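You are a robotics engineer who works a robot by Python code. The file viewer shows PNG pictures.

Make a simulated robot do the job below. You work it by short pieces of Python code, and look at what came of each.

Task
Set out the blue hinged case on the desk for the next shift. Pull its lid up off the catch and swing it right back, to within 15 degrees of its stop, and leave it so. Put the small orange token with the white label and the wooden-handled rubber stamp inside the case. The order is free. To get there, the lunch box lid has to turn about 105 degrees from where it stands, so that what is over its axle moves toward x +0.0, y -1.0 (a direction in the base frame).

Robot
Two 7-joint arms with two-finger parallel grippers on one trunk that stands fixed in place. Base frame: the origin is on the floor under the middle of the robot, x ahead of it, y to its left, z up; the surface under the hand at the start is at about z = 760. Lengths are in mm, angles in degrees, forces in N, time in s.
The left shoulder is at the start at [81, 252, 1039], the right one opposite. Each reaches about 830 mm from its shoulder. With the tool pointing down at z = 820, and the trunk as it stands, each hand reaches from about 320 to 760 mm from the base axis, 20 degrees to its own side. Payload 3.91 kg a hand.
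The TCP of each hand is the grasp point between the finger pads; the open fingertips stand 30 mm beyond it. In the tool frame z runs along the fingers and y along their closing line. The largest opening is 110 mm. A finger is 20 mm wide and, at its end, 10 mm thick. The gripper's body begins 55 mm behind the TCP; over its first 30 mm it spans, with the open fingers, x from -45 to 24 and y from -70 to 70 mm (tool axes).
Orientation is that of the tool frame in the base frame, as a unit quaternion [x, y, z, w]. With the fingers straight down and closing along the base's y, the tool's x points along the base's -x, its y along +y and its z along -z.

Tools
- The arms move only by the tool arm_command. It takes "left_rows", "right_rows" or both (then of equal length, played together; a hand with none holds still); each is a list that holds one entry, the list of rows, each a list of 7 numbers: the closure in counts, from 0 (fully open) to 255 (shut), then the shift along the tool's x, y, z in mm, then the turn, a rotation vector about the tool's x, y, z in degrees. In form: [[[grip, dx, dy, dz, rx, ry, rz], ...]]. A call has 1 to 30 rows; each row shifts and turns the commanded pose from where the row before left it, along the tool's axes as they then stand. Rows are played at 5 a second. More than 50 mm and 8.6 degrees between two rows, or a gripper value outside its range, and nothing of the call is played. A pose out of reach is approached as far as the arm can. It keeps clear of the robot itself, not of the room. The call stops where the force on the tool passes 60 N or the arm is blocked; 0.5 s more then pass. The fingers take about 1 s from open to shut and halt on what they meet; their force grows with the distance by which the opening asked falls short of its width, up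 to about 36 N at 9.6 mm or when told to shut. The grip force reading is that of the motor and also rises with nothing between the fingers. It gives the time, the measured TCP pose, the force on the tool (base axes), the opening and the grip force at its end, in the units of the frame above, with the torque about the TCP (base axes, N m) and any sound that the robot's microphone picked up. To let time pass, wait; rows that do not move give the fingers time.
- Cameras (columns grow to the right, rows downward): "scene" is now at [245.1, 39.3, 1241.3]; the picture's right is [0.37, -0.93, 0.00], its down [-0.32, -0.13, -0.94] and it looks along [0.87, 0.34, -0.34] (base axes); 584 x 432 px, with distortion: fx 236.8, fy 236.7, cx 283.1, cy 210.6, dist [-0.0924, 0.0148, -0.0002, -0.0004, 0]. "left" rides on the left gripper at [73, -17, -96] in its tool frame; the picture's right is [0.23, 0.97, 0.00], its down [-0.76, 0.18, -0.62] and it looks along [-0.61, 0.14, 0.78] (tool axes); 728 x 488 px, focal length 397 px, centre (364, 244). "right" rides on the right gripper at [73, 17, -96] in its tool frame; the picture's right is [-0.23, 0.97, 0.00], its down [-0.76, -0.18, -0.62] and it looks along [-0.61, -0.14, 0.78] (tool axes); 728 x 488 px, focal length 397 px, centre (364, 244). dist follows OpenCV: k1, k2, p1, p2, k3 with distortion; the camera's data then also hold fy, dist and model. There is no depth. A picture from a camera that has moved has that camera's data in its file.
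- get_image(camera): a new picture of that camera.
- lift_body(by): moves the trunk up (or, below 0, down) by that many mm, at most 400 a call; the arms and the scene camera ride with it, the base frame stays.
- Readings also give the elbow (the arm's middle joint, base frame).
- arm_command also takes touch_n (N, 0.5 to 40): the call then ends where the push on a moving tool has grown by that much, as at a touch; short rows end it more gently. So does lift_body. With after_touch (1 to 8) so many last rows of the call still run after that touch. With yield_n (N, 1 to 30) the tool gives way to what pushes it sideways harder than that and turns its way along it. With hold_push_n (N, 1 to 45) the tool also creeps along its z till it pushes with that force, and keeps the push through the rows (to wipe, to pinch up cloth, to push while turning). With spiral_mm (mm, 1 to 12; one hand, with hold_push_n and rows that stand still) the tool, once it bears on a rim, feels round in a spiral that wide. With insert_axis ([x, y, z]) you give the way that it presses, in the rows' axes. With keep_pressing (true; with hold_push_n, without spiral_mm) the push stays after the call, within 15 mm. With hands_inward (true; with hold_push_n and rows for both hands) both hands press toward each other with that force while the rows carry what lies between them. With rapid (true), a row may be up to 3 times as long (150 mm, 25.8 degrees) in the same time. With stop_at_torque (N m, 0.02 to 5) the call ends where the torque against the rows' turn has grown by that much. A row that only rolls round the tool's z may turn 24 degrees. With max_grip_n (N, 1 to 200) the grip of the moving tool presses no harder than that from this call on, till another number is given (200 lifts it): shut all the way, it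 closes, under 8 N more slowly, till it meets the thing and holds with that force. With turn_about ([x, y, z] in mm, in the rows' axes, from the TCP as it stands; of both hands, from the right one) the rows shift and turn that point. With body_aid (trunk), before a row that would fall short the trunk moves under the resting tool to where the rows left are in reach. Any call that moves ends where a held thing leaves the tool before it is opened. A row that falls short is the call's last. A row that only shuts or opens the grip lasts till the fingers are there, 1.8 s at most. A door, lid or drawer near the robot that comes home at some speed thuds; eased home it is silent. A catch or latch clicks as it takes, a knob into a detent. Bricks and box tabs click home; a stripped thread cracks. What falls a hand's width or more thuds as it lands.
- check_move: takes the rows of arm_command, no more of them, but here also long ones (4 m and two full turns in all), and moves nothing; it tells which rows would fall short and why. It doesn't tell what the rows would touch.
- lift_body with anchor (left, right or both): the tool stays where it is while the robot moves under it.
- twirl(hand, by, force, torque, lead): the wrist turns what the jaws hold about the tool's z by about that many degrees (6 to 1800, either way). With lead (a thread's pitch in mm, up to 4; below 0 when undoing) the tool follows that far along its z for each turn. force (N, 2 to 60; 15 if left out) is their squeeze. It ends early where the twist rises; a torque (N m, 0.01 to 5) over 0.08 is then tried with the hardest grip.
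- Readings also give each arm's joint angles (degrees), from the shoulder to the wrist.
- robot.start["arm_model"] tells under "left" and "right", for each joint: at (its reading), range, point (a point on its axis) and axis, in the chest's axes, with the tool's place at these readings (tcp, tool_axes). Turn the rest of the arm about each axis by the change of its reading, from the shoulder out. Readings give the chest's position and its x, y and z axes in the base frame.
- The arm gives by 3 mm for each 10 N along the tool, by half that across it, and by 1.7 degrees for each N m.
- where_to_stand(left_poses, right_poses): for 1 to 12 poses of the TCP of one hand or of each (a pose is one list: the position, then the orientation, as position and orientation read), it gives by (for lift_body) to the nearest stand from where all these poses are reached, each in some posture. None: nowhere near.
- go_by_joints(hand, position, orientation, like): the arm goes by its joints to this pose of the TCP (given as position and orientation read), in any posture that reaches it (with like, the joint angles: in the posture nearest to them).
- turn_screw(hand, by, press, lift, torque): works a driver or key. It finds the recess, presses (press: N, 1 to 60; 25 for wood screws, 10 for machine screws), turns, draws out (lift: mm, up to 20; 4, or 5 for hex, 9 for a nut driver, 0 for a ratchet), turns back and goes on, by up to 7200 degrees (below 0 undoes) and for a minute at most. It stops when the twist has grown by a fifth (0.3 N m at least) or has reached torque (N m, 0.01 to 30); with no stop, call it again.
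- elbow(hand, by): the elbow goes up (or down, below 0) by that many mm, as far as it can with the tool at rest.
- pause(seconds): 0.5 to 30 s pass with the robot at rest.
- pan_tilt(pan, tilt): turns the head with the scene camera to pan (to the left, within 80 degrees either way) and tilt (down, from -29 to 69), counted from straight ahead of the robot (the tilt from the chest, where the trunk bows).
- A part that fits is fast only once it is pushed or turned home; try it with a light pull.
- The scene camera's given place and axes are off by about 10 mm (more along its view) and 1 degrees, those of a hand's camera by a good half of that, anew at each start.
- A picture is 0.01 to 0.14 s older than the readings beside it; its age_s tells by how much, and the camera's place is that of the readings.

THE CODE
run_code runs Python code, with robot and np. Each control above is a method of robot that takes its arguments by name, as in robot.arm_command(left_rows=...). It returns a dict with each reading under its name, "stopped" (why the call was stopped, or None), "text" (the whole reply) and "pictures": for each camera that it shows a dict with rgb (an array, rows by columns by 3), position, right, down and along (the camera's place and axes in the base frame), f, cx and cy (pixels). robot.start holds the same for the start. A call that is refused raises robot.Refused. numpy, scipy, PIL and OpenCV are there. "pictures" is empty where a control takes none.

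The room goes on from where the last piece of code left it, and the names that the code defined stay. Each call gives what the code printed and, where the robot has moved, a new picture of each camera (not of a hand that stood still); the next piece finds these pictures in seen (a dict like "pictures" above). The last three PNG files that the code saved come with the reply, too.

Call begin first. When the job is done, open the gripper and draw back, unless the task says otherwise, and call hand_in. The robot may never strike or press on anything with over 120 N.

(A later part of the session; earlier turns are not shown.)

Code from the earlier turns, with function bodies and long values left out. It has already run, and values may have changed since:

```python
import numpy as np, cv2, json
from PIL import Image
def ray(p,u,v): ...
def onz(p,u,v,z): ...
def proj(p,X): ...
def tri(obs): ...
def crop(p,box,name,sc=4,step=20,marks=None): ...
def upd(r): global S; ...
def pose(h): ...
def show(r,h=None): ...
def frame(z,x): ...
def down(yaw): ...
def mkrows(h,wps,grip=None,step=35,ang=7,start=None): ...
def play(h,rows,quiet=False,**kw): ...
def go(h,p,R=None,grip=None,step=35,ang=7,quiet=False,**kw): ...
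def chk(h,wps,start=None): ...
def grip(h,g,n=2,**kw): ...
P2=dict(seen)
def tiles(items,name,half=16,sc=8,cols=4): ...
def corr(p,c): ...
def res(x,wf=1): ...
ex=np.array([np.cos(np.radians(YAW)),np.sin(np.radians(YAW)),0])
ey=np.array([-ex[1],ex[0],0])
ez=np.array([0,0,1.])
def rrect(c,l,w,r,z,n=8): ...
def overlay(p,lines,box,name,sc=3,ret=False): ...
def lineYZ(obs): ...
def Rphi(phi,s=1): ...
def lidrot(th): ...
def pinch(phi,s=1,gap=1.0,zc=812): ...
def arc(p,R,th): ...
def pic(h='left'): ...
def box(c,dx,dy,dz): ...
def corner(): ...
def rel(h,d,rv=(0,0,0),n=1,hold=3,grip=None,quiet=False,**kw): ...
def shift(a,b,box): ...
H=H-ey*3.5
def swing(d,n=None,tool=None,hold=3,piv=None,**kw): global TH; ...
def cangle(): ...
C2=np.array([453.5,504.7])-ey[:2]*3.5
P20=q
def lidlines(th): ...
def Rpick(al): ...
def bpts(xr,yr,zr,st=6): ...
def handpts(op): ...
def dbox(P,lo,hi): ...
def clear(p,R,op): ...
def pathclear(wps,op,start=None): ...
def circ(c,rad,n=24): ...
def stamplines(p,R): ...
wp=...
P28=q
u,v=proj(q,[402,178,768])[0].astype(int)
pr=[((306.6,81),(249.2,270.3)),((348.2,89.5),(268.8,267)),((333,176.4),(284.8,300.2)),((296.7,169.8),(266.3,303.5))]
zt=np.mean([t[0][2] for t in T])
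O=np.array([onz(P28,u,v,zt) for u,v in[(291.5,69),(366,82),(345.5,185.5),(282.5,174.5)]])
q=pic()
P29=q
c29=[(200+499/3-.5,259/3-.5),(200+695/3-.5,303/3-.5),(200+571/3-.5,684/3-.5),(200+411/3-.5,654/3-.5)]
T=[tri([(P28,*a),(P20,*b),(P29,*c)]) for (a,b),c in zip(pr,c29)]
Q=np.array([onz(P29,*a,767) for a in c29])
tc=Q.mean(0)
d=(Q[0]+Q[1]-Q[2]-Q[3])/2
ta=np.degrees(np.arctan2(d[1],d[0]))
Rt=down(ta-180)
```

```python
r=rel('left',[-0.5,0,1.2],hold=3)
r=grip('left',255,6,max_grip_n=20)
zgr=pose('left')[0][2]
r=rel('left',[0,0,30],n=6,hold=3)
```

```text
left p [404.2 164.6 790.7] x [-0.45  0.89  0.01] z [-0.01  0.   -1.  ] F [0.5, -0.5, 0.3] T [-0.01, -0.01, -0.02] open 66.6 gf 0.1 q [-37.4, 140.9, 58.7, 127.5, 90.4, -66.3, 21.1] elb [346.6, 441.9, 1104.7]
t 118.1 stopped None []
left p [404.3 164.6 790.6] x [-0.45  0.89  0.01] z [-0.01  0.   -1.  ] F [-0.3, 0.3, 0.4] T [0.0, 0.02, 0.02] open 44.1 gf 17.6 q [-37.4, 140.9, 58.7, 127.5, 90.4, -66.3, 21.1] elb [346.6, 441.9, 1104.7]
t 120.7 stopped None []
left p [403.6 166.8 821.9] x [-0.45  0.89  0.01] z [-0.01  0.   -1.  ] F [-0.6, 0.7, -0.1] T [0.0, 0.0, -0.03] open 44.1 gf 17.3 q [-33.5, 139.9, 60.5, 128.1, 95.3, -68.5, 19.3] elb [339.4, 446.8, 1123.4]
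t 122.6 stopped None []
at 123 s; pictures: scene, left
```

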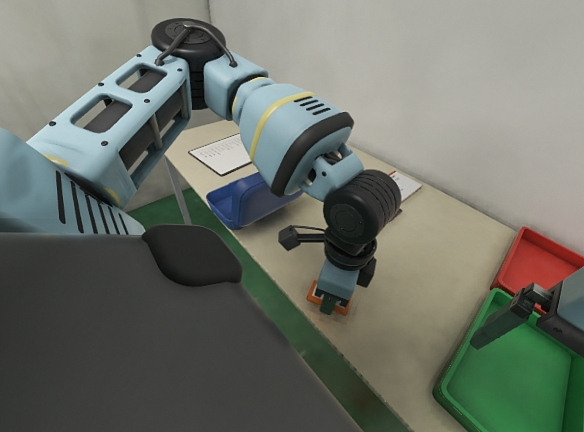

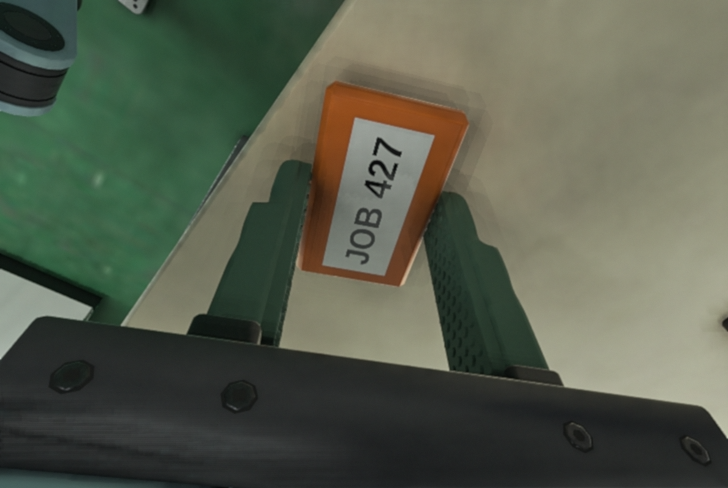

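```python
Rq=Rphi(90,1); pq=np.array([413,503,795.5])
wp=[([410,190,930],Rt),([420,220,1030],Rt),([425,380,1035],down(-80)),([415,505,1020],Rq),([413,503,865],Rq)]
pathclear(wp+[(pq,Rq)],54); chk('left',wp+[(pq,Rq)])
r=play('left',mkrows('left',wp,step=22,ang=6)); r=grip('left',255,2)
q=pic(); P30=q
p,R=pose('left')
tok=np.array([[413,503,765]+ex*i*22.5+ey*j*36 for i,j in[(1,1),(-1,1),(-1,-1),(1,-1),(1,1)]])
overlay(q,[rrect(C2,205,137,22,803),tok],(150,0,700,360),'a.png',2)
```

```text
[410. 190. 930.] {'fing': (145, 229, 32), 'body': (111, 212, 116), 'cam': (90, 190, 134)}
[ 420.  220. 1030.] {'fing': (131, 234, 140), 'body': (124, 260, 225), 'cam': (101, 244, 242)}
[ 425.  380. 1035.] {'fing': (59, 204, 240), 'body': (143, 286, 325), 'cam': (159, 301, 342)}
[ 415.  505. 1020.] {'fing': (57, 187, 230), 'body': (136, 271, 315), 'cam': (163, 288, 332)}
[413. 503. 865.] {'fing': (70, 37, 75), 'body': (59, 116, 160), 'cam': (150, 133, 177)}
[413.  503.  795.5] {'fing': (64, 14, 6), 'body': (41, 46, 90), 'cam': (132, 64, 108)}
every row is in reach
left p [411.3 503.3 863.5] x [-0.04  1.   -0.  ] z [ 0. -0. -1.] F [-0.4, 0.0, -0.4] T [-0.04, 0.0, 0.01] open 44.1 gf 17.4 q [-17.8, 90.6, 53.6, 110.4, 91.1, -91.7, -67.1] elb [111.8, 586.8, 1039.5]
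t 130.0 stopped None []
left p [412.4 502.7 863.9] x [-0.03  1.   -0.  ] z [ 0.  0. -1.] F [0.2, -0.7, -0.9] T [-0.01, -0.02, 0.04] open 44.1 gf 17.4 q [-17.8, 90.6, 53.7, 110.5, 91.1, -91.8, -67.1] elb [111.8, 586.8, 1039.5]
t 130.5 stopped None []
at 131 s; pictures: scene, left, a.png
```

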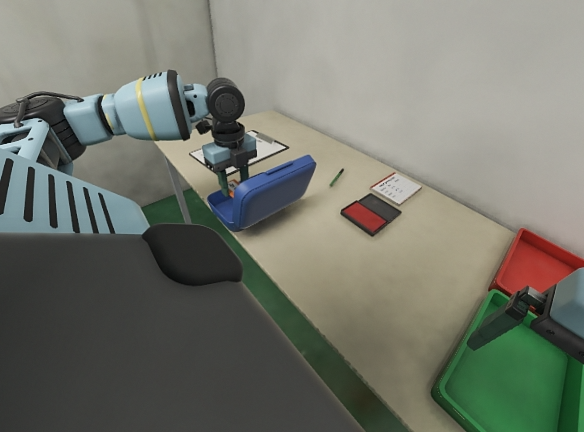

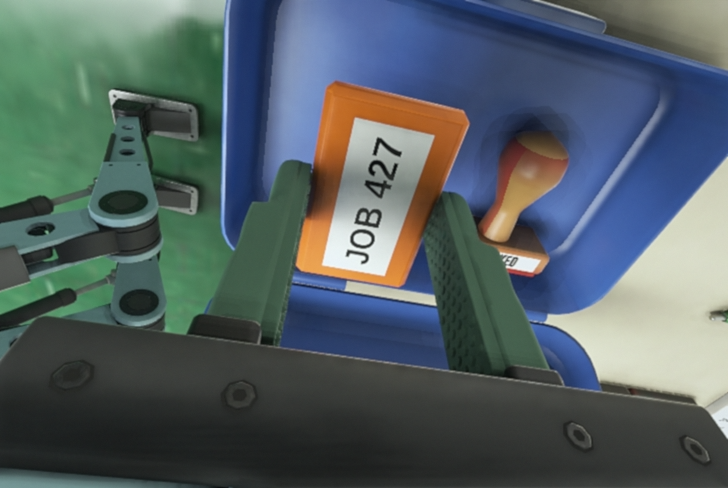

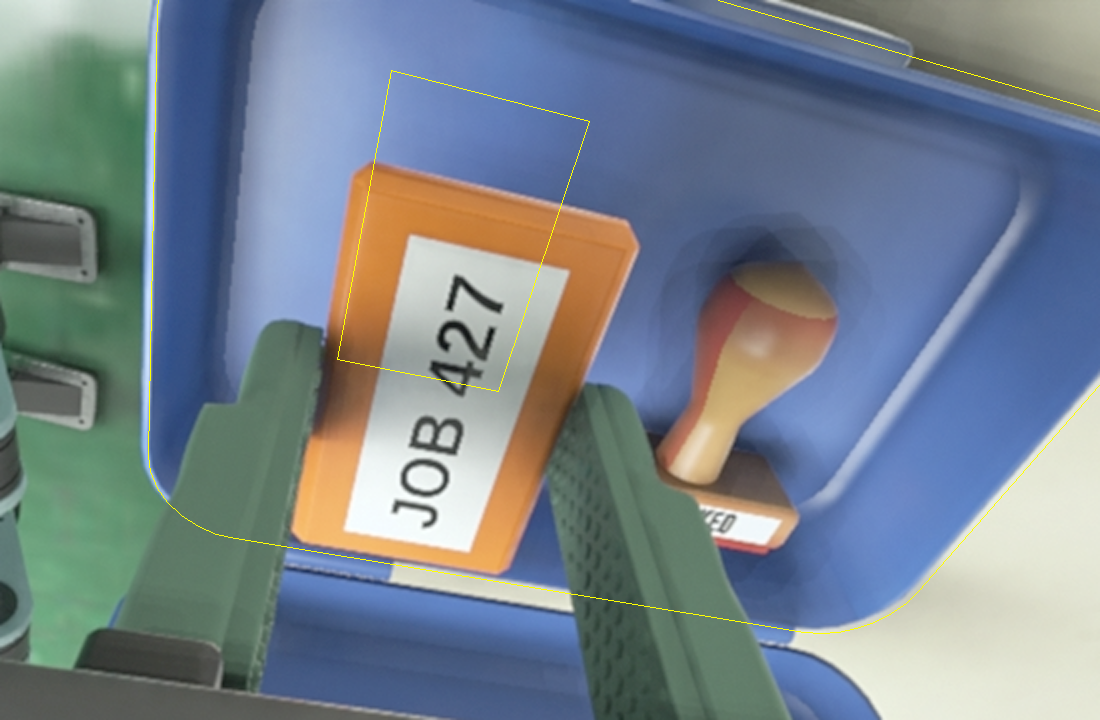

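```python
r=go('left',[415,502,807],Rq,step=5,touch_n=4); r=grip('left',255,2,quiet=True)
r=go('left',[415,502,790],Rq,step=1.0,touch_n=3)
r=upd(robot.pause(seconds=0.6)); show(r,'left')
```

```text
left p [413.8 501.4 807.8] x [-0.03  1.   -0.  ] z [ 0.  0. -1.] F [0.7, 0.0, 0.3] T [0.0, 0.0, 0.0] open 44.1 gf 17.8 q [-22.1, 91.8, 47.8, 109.9, 88.2, -82.0, -67.2] elb [119.6, 583.6, 1039.4]
t 133.3 stopped None []
left p [415.4 501.5 795.8] x [-0.03  1.   -0.  ] z [ 0.  0. -1.] F [0.0, -0.5, 1.0] T [0.05, 0.02, -0.01] open 44.1 gf 17.8 q [-23.2, 92.5, 46.3, 109.1, 87.8, -79.5, -67.2] elb [123.6, 584.1, 1041.2]
t 137.2 stopped stopped in row 15 (left hand): the force on the tool changed by as much as was asked; the commanded pose now lies on the row's line, as far along as the tool got []
left p [415.4 501.5 795.8] x [-0.03  1.   -0.  ] z [ 0.  0. -1.] F [0.9, 0.3, 0.1] T [0.06, 0.01, 0.0] open 44.1 gf 17.9 q [-23.2, 92.5, 46.3, 109.1, 87.8, -79.5, -67.2] elb [125.4, 586.6, 1042.6]
t 137.8 stopped None []
at 138 s; pictures: scene, left
```

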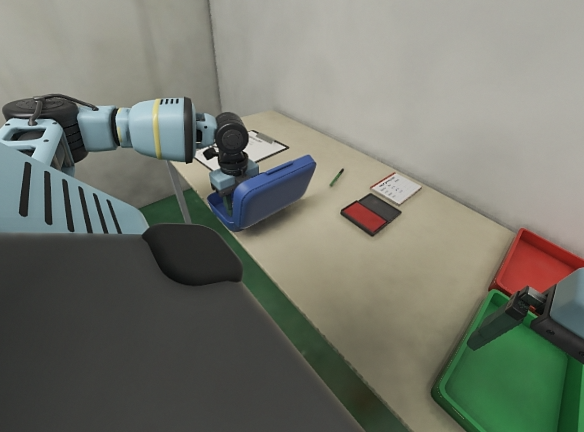

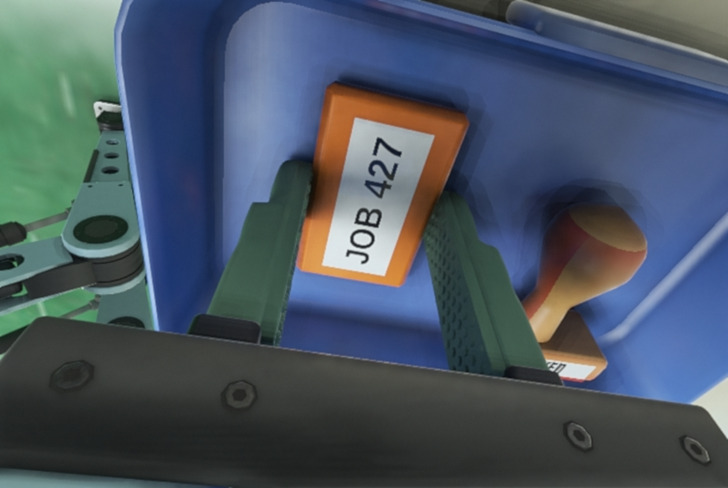

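```python
r=rel('left',[0,0,0.6],hold=1,quiet=True)
r=grip('left',128,4,max_grip_n=200)
r=rel('left',[0,0,50],n=8,hold=0,touch_n=5)
r=go('left',[440,540,960],Rq,step=20)
r=go('left',[455,555,1000],Rq,grip=0,step=20); r=grip('left',0,3)
q=pic(); P31=q
overlay(q,[rrect(C2,205,137,22,803)]+lidlines(105),(150,0,600,360),'a.png',2)
```

```text
left p [414.9 502.9 795.3] x [-0.03  1.   -0.01] z [-0.   -0.01 -1.  ] F [0.5, -0.5, -0.2] T [0.01, -0.01, 0.01] open 54.6 gf 0.0 q [-23.1, 92.6, 46.4, 108.7, 88.5, -79.7, -67.7] elb [125.6, 583.2, 1044.9]
t 139.5 stopped None []
left p [416.  501.3 847.1] x [-0.03  1.   -0.01] z [-0.   -0.01 -1.  ] F [-0.5, -0.3, -0.3] T [0.02, 0.0, -0.04] open 54.6 gf 0.0 q [-17.4, 91.6, 49.8, 109.5, 91.0, -88.5, -67.8] elb [119.0, 583.0, 1043.4]
t 141.9 stopped None []
left p [440.2 540.8 958.8] x [-0.03  1.    0.  ] z [-0.  0. -1.] F [1.5, 0.1, -0.4] T [-0.02, -0.02, 0.02] open 54.6 gf 0.1 q [-8.1, 98.4, 54.8, 95.8, 97.5, -102.1, -75.6] elb [141.5, 578.8, 1082.1]
t 143.7 stopped None []
left p [ 453.2  554.4 1003. ] x [-0.03  1.    0.  ] z [-0.  0. -1.] F [0.4, -0.4, 0.5] T [-0.01, 0.0, -0.01] open 109.4 gf 0.1 q [-6.2, 103.4, 55.6, 87.5, 99.9, -105.4, -79.2] elb [157.5, 573.7, 1110.5]
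t 144.6 stopped None []
left p [ 453.2  554.5 1002.7] x [-0.03  1.    0.  ] z [-0.  0. -1.] F [0.9, -0.2, -0.1] T [-0.03, -0.04, -0.04] open 109.4 gf 0.0 q [-6.1, 103.3, 55.6, 87.6, 99.8, -105.4, -79.2] elb [157.5, 573.7, 1110.5]
t 145.3 stopped None []
at 145 s; pictures: scene, left, a.png
```

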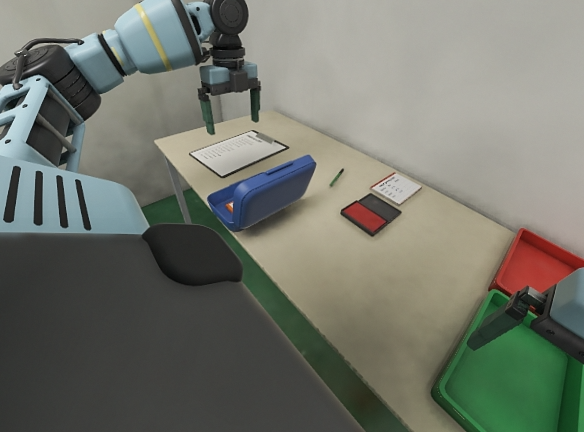

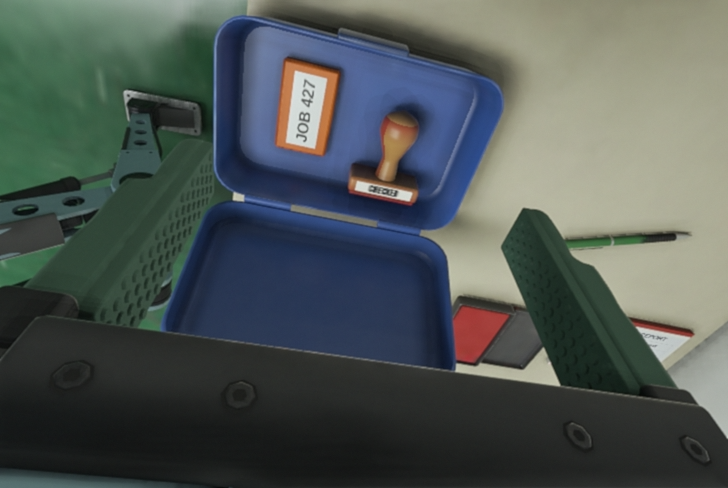

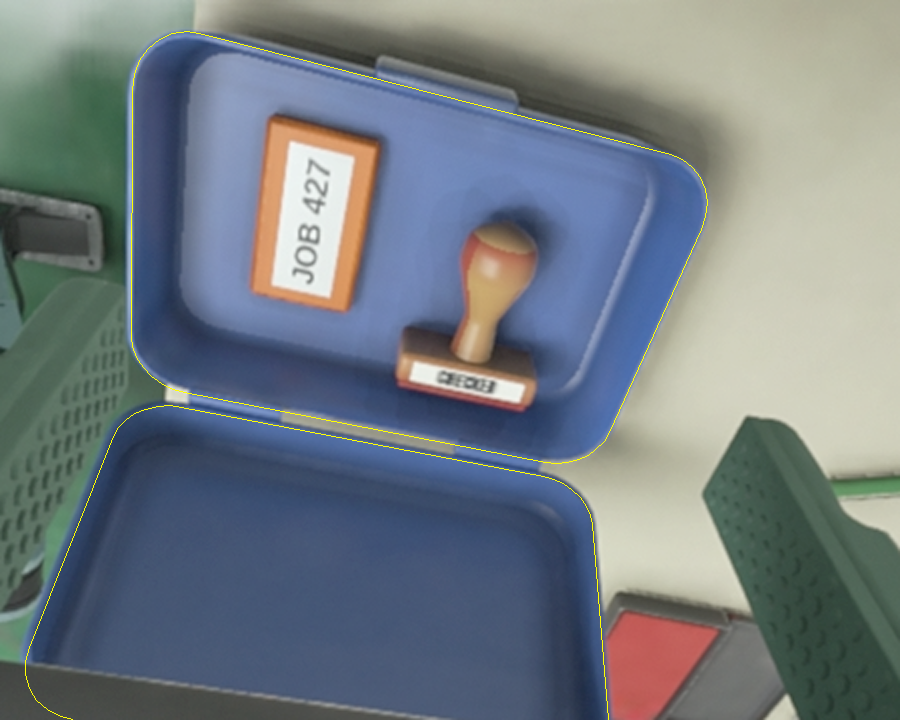

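```python
r=go('left',[455,480,1060],Rq,step=20)
q0=pic()
r=upd(robot.pause(seconds=5)); q=pic()
print('drift',shift(q0['rgb'],q['rgb'],(260,200,450,300)))
overlay(q,[rrect(C2,205,137,22,803)]+lidlines(105)+[lidlines(100)[0],lidlines(110)[0]],(130,0,600,340),'a.png',2)
sc=robot.get_image(camera='scene')['pictures']['scene']
for n,bx in [('clipboard',(186,128,225,170)),('pen',(322,162,350,192)),('inkpad',(335,190,400,240)),('notes',(375,168,425,200))]:
    print(n,shift(P2['scene']['rgb'],sc['rgb'],bx))
```

```text
left p [ 455.2  477.3 1059.5] x [-0.03  1.    0.  ] z [ 0.01  0.   -1.  ] F [0.7, -0.9, -0.5] T [-0.04, 0.01, -0.02] open 109.4 gf 0.0 q [-4.5, 110.0, 61.0, 92.9, 107.5, -109.2, -67.0] elb [177.8, 555.4, 1139.9]
t 146.8 stopped None []
drift (array([-0.02,  0.79], dtype=float32), 1.0)
clipboard (array([0.05, 0.02], dtype=float32), 0.993)
pen (array([-0.02,  0.07], dtype=float32), 0.98)
inkpad (array([0.04, 0.02], dtype=float32), 0.999)
notes (array([-0., -0.], dtype=float32), 0.999)
at 152 s; pictures: scene, left, a.png
```

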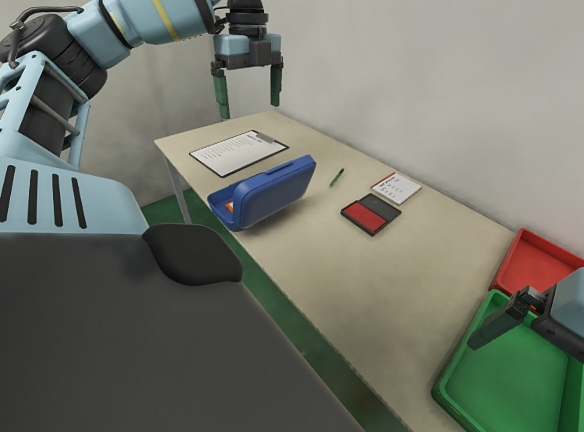

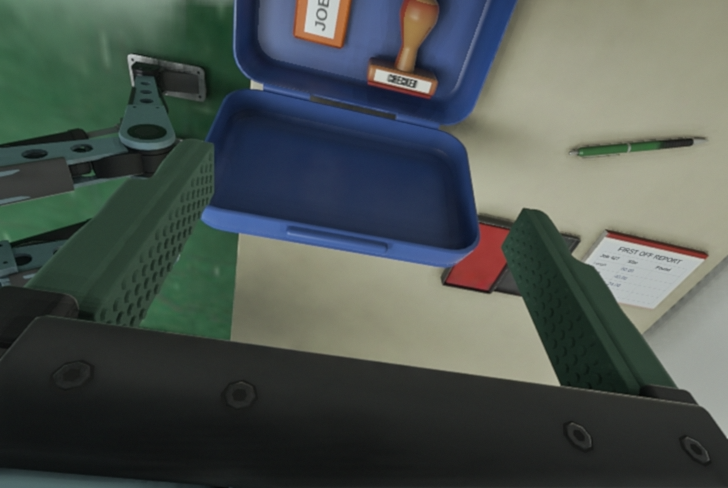

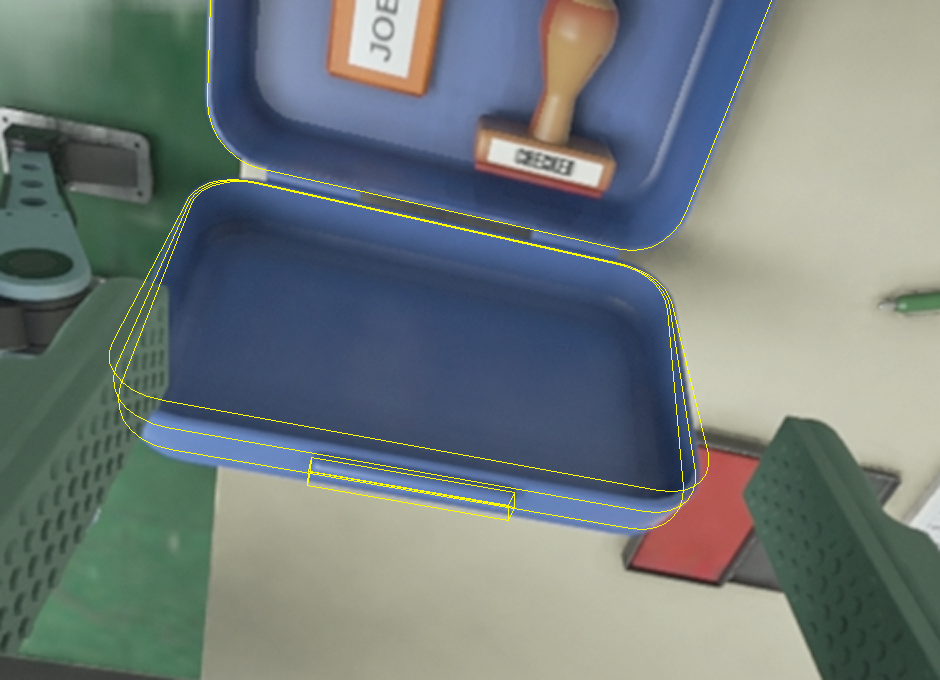

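```python
from scipy.ndimage import map_coordinates, gaussian_filter1d
def lidangle(q,lo=90,hi=125,xs=(-70,-60,-50,50,60,70),show_=False):
    g=q['rgb'].astype(float).mean(2); ths=np.arange(lo,hi,0.1); prof=[]
    for xx in xs:
        P=np.array([H+ex*xx+lidrot(t).apply(ey*140+ez*0.5) for t in ths]); m=proj(q,P)
        prof.append(map_coordinates(g,[m[:,1],m[:,0]],order=1))
    d=gaussian_filter1d(np.mean(prof,0),2,order=1)
    return round(ths[np.argmax(d)],1)
for nm,qq in [('P20',P20),('q0',q0),('now',q)]: print(nm,lidangle(qq,hi=110))
P32=q; SC0=sc
```

```text
P20 102.7
q0 103.4
now 102.9
at 152 s; pictures: none, as the robot has not moved
```

```python
def lidrim(th): return H+lidrot(th).apply(ey*140)
rim=lidrim(103); print(rim)
p1=rim+ey*22+ez*16
chk('left',[(p1+[0,10,50],Rq),(p1,Rq),(p1-ey*50-ez*12,Rq)])
r=go('left',p1+[0,10,50],Rq,grip=120,step=20)
r=go('left',p1,Rq,step=8,touch_n=4); r=grip('left',120,2)
qa=pic(); sa_=robot.get_image(camera='scene')['pictures']['scene']
r=go('left',rim+ey*2+ez*15,Rq,step=1.5,touch_n=4); r=grip('left',120,4)
qb=pic(); sb_=robot.get_image(camera='scene')['pictures']['scene']
r=go('left',rim+ey*22+ez*16,Rq,step=1.5); r=grip('left',120,4)
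qc=pic(); sc_=robot.get_image(camera='scene')['pictures']['scene']
for qq in(qa,qb,qc): print(lidangle(qq,hi=116,xs=(-75,-70,-65,-60,60,65,70,75)))
ims=[overlay(qq,[rrect(C2,205,137,22,803),lidlines(103)[0]],(0,0,728,330),'',1,ret=True) for qq in(qa,qb,qc)]
Image.fromarray(np.vstack(ims)).save('a.png')
Image.fromarray(np.hstack([cv2.resize(x['rgb'][140:245,195:325],None,fx=3,fy=3,interpolation=cv2.INTER_CUBIC) for x in(sa_,sb_,sc_)])).save('b.png')
```

```text
[456.58 398.02 940.41]
every row is in reach
left p [ 456.9  433.2 1004.7] x [-0.03  1.   -0.  ] z [ 0. -0. -1.] F [-0.1, 0.3, 0.3] T [-0.03, 0.0, 0.01] open 58.1 gf 0.0 q [-8.1, 109.4, 58.4, 103.2, 107.8, -100.7, -58.5] elb [183.7, 557.5, 1125.0]
t 152.9 stopped None []
left p [453.9 420.5 956.6] x [-0.03  1.    0.  ] z [-0.  0. -1.] F [-0.3, -0.4, -0.2] T [0.02, 0.0, -0.04] open 58.1 gf 0.1 q [-14.3, 107.5, 58.7, 108.1, 104.2, -95.4, -55.2] elb [184.1, 561.3, 1112.3]
t 155.3 stopped None []
left p [453.9 420.5 956.8] x [-0.03  1.    0.  ] z [-0.  0. -1.] F [-0.4, 0.2, -0.3] T [-0.01, 0.0, 0.0] open 58.1 gf 0.0 q [-14.3, 107.5, 58.8, 108.1, 104.2, -95.4, -55.2] elb [184.1, 561.3, 1112.3]
t 155.7 stopped None []
left p [456.2 397.2 955.2] x [-0.03  1.   -0.  ] z [ 0. -0. -1.] F [0.0, 0.8, 0.4] T [0.01, 0.01, -0.06] open 58.1 gf 0.1 q [-14.8, 109.7, 58.6, 110.1, 105.1, -93.2, -52.0] elb [191.9, 557.4, 1118.1]
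t 159.0 stopped None []
left p [456.2 397.6 955.3] x [-0.03  1.   -0.  ] z [ 0. -0. -1.] F [0.1, 0.2, 0.2] T [0.05, 0.0, -0.02] open 58.1 gf 0.2 q [-14.8, 109.7, 58.6, 110.0, 105.2, -93.3, -52.1] elb [191.9, 557.4, 1118.1]
t 160.0 stopped None []
left p [455.  418.9 957.5] x [-0.03  1.   -0.  ] z [ 0. -0. -1.] F [0.4, 0.0, 0.1] T [0.02, 0.03, 0.05] open 58.1 gf 0.0 q [-13.9, 107.7, 58.0, 108.1, 104.3, -94.7, -55.6] elb [183.0, 560.4, 1116.5]
t 163.3 stopped None []
left p [455.1 418.7 957.5] x [-0.03  1.   -0.  ] z [ 0. -0. -1.] F [-0.7, -0.2, -0.2] T [-0.02, -0.01, 0.02] open 58.1 gf 0.0 q [-13.9, 107.7, 58.0, 108.0, 104.3, -94.7, -55.6] elb [185.4, 561.6, 1114.8]
t 164.1 stopped None []
102.7
105.4
104.1
at 164 s; pictures: scene, left, a.png, b.png
```

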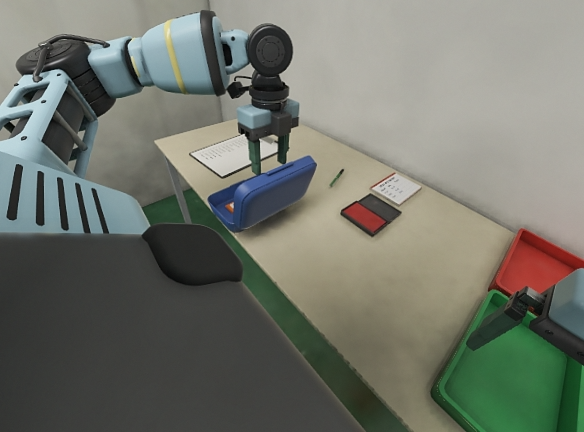

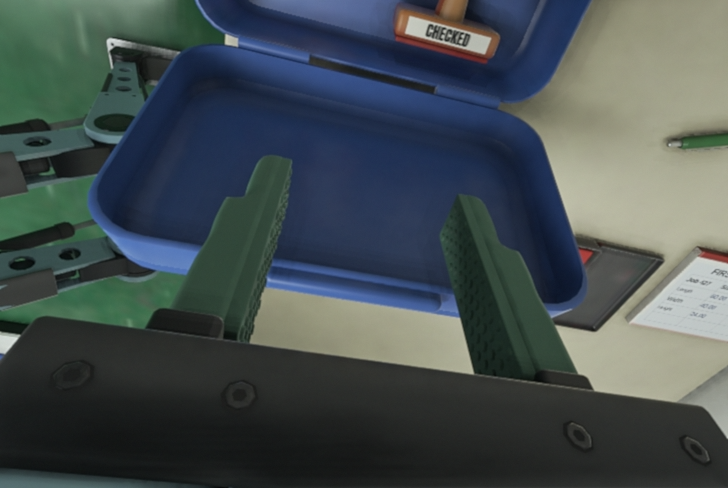

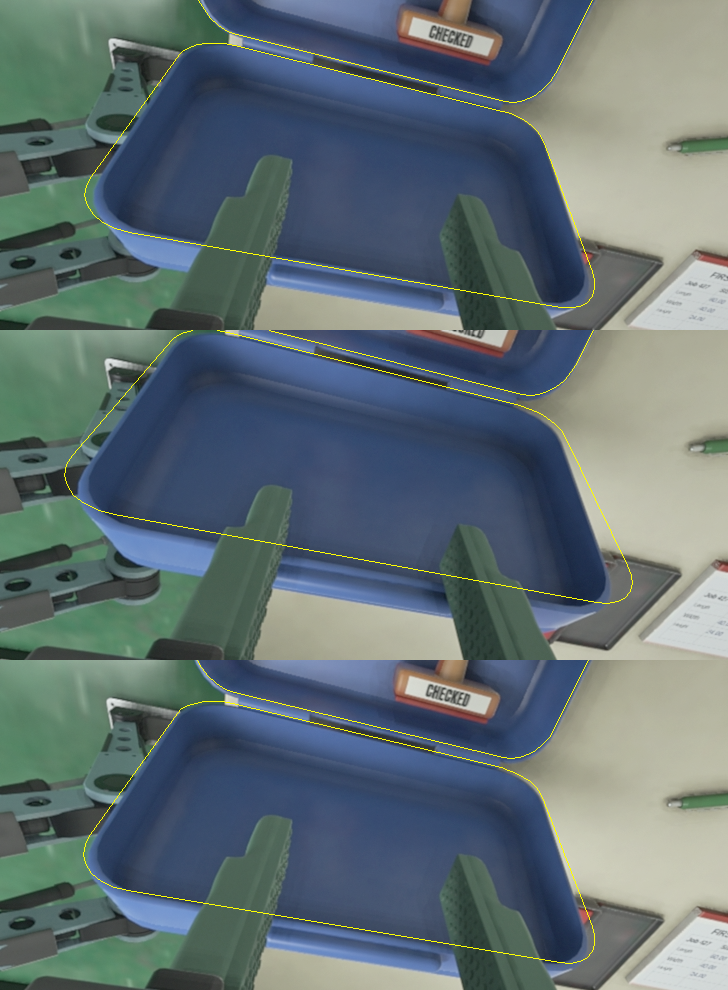

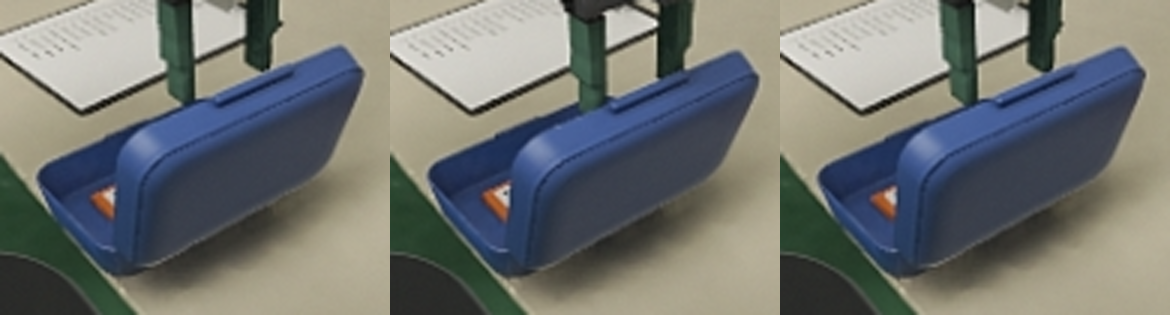

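```python
for nm,x in(('pushed',sb_),('released',sc_)):
    print(nm,'base front',shift(sa_['rgb'],x['rgb'],(203,188,228,212)),'lid',shift(sa_['rgb'],x['rgb'],(298,150,320,185)),'clipboard',shift(sa_['rgb'],x['rgb'],(186,145,230,182)))
r=go('left',[455,440,1020],Rq,step=12)
r=go('left',[455,500,1080],Rq,grip=0,step=20); r=grip('left',0,3)
r=upd(robot.pause(seconds=3))
q=pic(); print('lid angle',lidangle(q,hi=110))
r=go('left',[450,570,1060],Rq,step=20); r=grip('left',0,2)
q=pic(); print('lid angle',lidangle(q,hi=110))
overlay(q,[rrect(C2,205,137,22,803),lidlines(105)[0]],(150,0,600,360),'a.png',2)
```

```text
pushed base front (array([ 0.02, -0.56], dtype=float32), 0.995) lid (array([1.51, 1.54], dtype=float32), 0.992) clipboard (array([ 0., -0.], dtype=float32), 0.999)
released base front (array([0.29, 0.24], dtype=float32), 0.993) lid (array([0.3 , 0.38], dtype=float32), 0.954) clipboard (array([ 0.01, -0.01], dtype=float32), 1.0)
left p [ 456.   439.4 1020.8] x [-0.03  1.    0.  ] z [-0.01  0.   -1.  ] F [0.7, -0.2, 0.3] T [0.0, 0.02, 0.02] open 58.1 gf 0.1 q [-7.8, 109.6, 59.7, 101.1, 108.1, -103.2, -59.4] elb [182.5, 557.0, 1131.8]
t 165.7 stopped None []
left p [ 455.7  500.2 1078.8] x [-0.03  1.    0.  ] z [ 0.  0. -1.] F [0.0, -0.5, -0.2] T [0.01, 0.01, 0.02] open 109.7 gf 0.0 q [0.6, 111.7, 56.0, 87.2, 108.0, -110.8, -72.3] elb [173.8, 550.9, 1150.6]
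t 167.2 stopped None []
left p [ 455.4  500.4 1078.9] x [-0.03  1.    0.  ] z [ 0.  0. -1.] F [-1.1, -0.8, 0.5] T [0.0, 0.02, -0.03] open 109.7 gf 0.1 q [0.7, 111.6, 56.0, 87.2, 108.0, -110.8, -72.3] elb [172.6, 554.4, 1151.3]
t 167.9 stopped None []
lid angle 103.6
left p [ 448.8  570.7 1059.9] x [-0.03  1.   -0.  ] z [ 0. -0. -1.] F [0.1, 0.1, 0.5] T [-0.02, 0.02, 0.04] open 109.7 gf 0.0 q [5.7, 109.1, 45.7, 79.4, 104.4, -108.6, -85.0] elb [158.7, 558.5, 1142.6]
t 172.1 stopped None []
left p [ 448.5  570.3 1061.5] x [-0.03  1.    0.  ] z [ 0.  0. -1.] F [-0.1, 0.5, 0.3] T [-0.02, 0.0, -0.01] open 109.7 gf 0.1 q [5.7, 109.1, 45.8, 79.5, 104.4, -108.6, -84.9] elb [158.7, 562.5, 1144.1]
t 172.6 stopped None []
lid angle 102.5
at 173 s; pictures: scene, left, a.png
```

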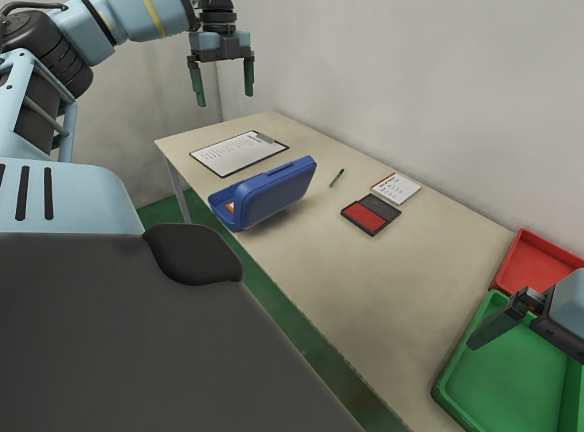

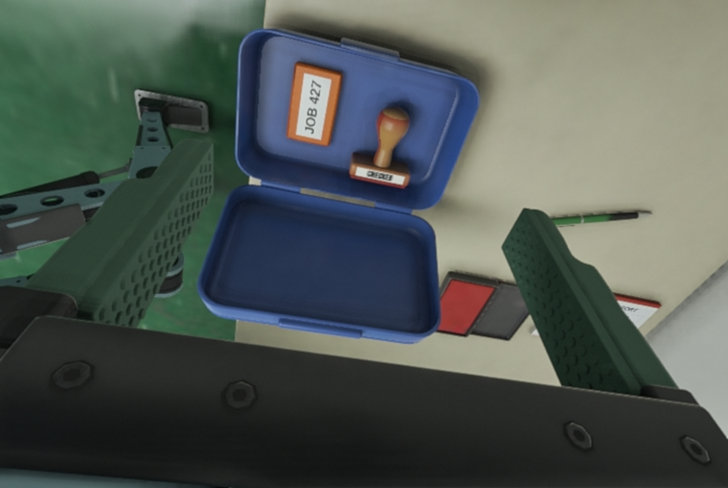

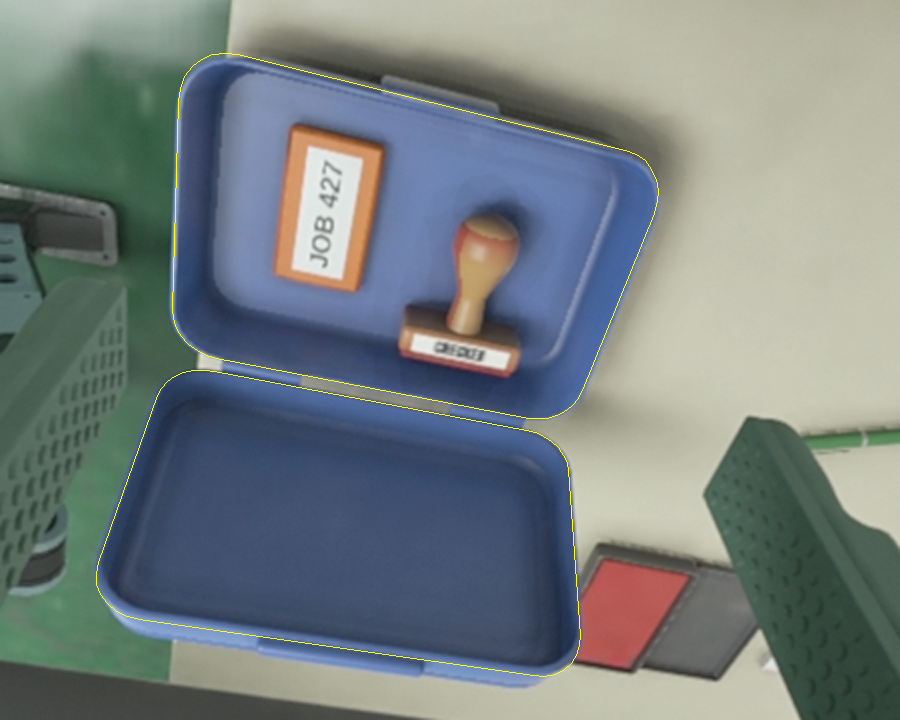

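Request:
hand_in()

```text
Handed in.
```

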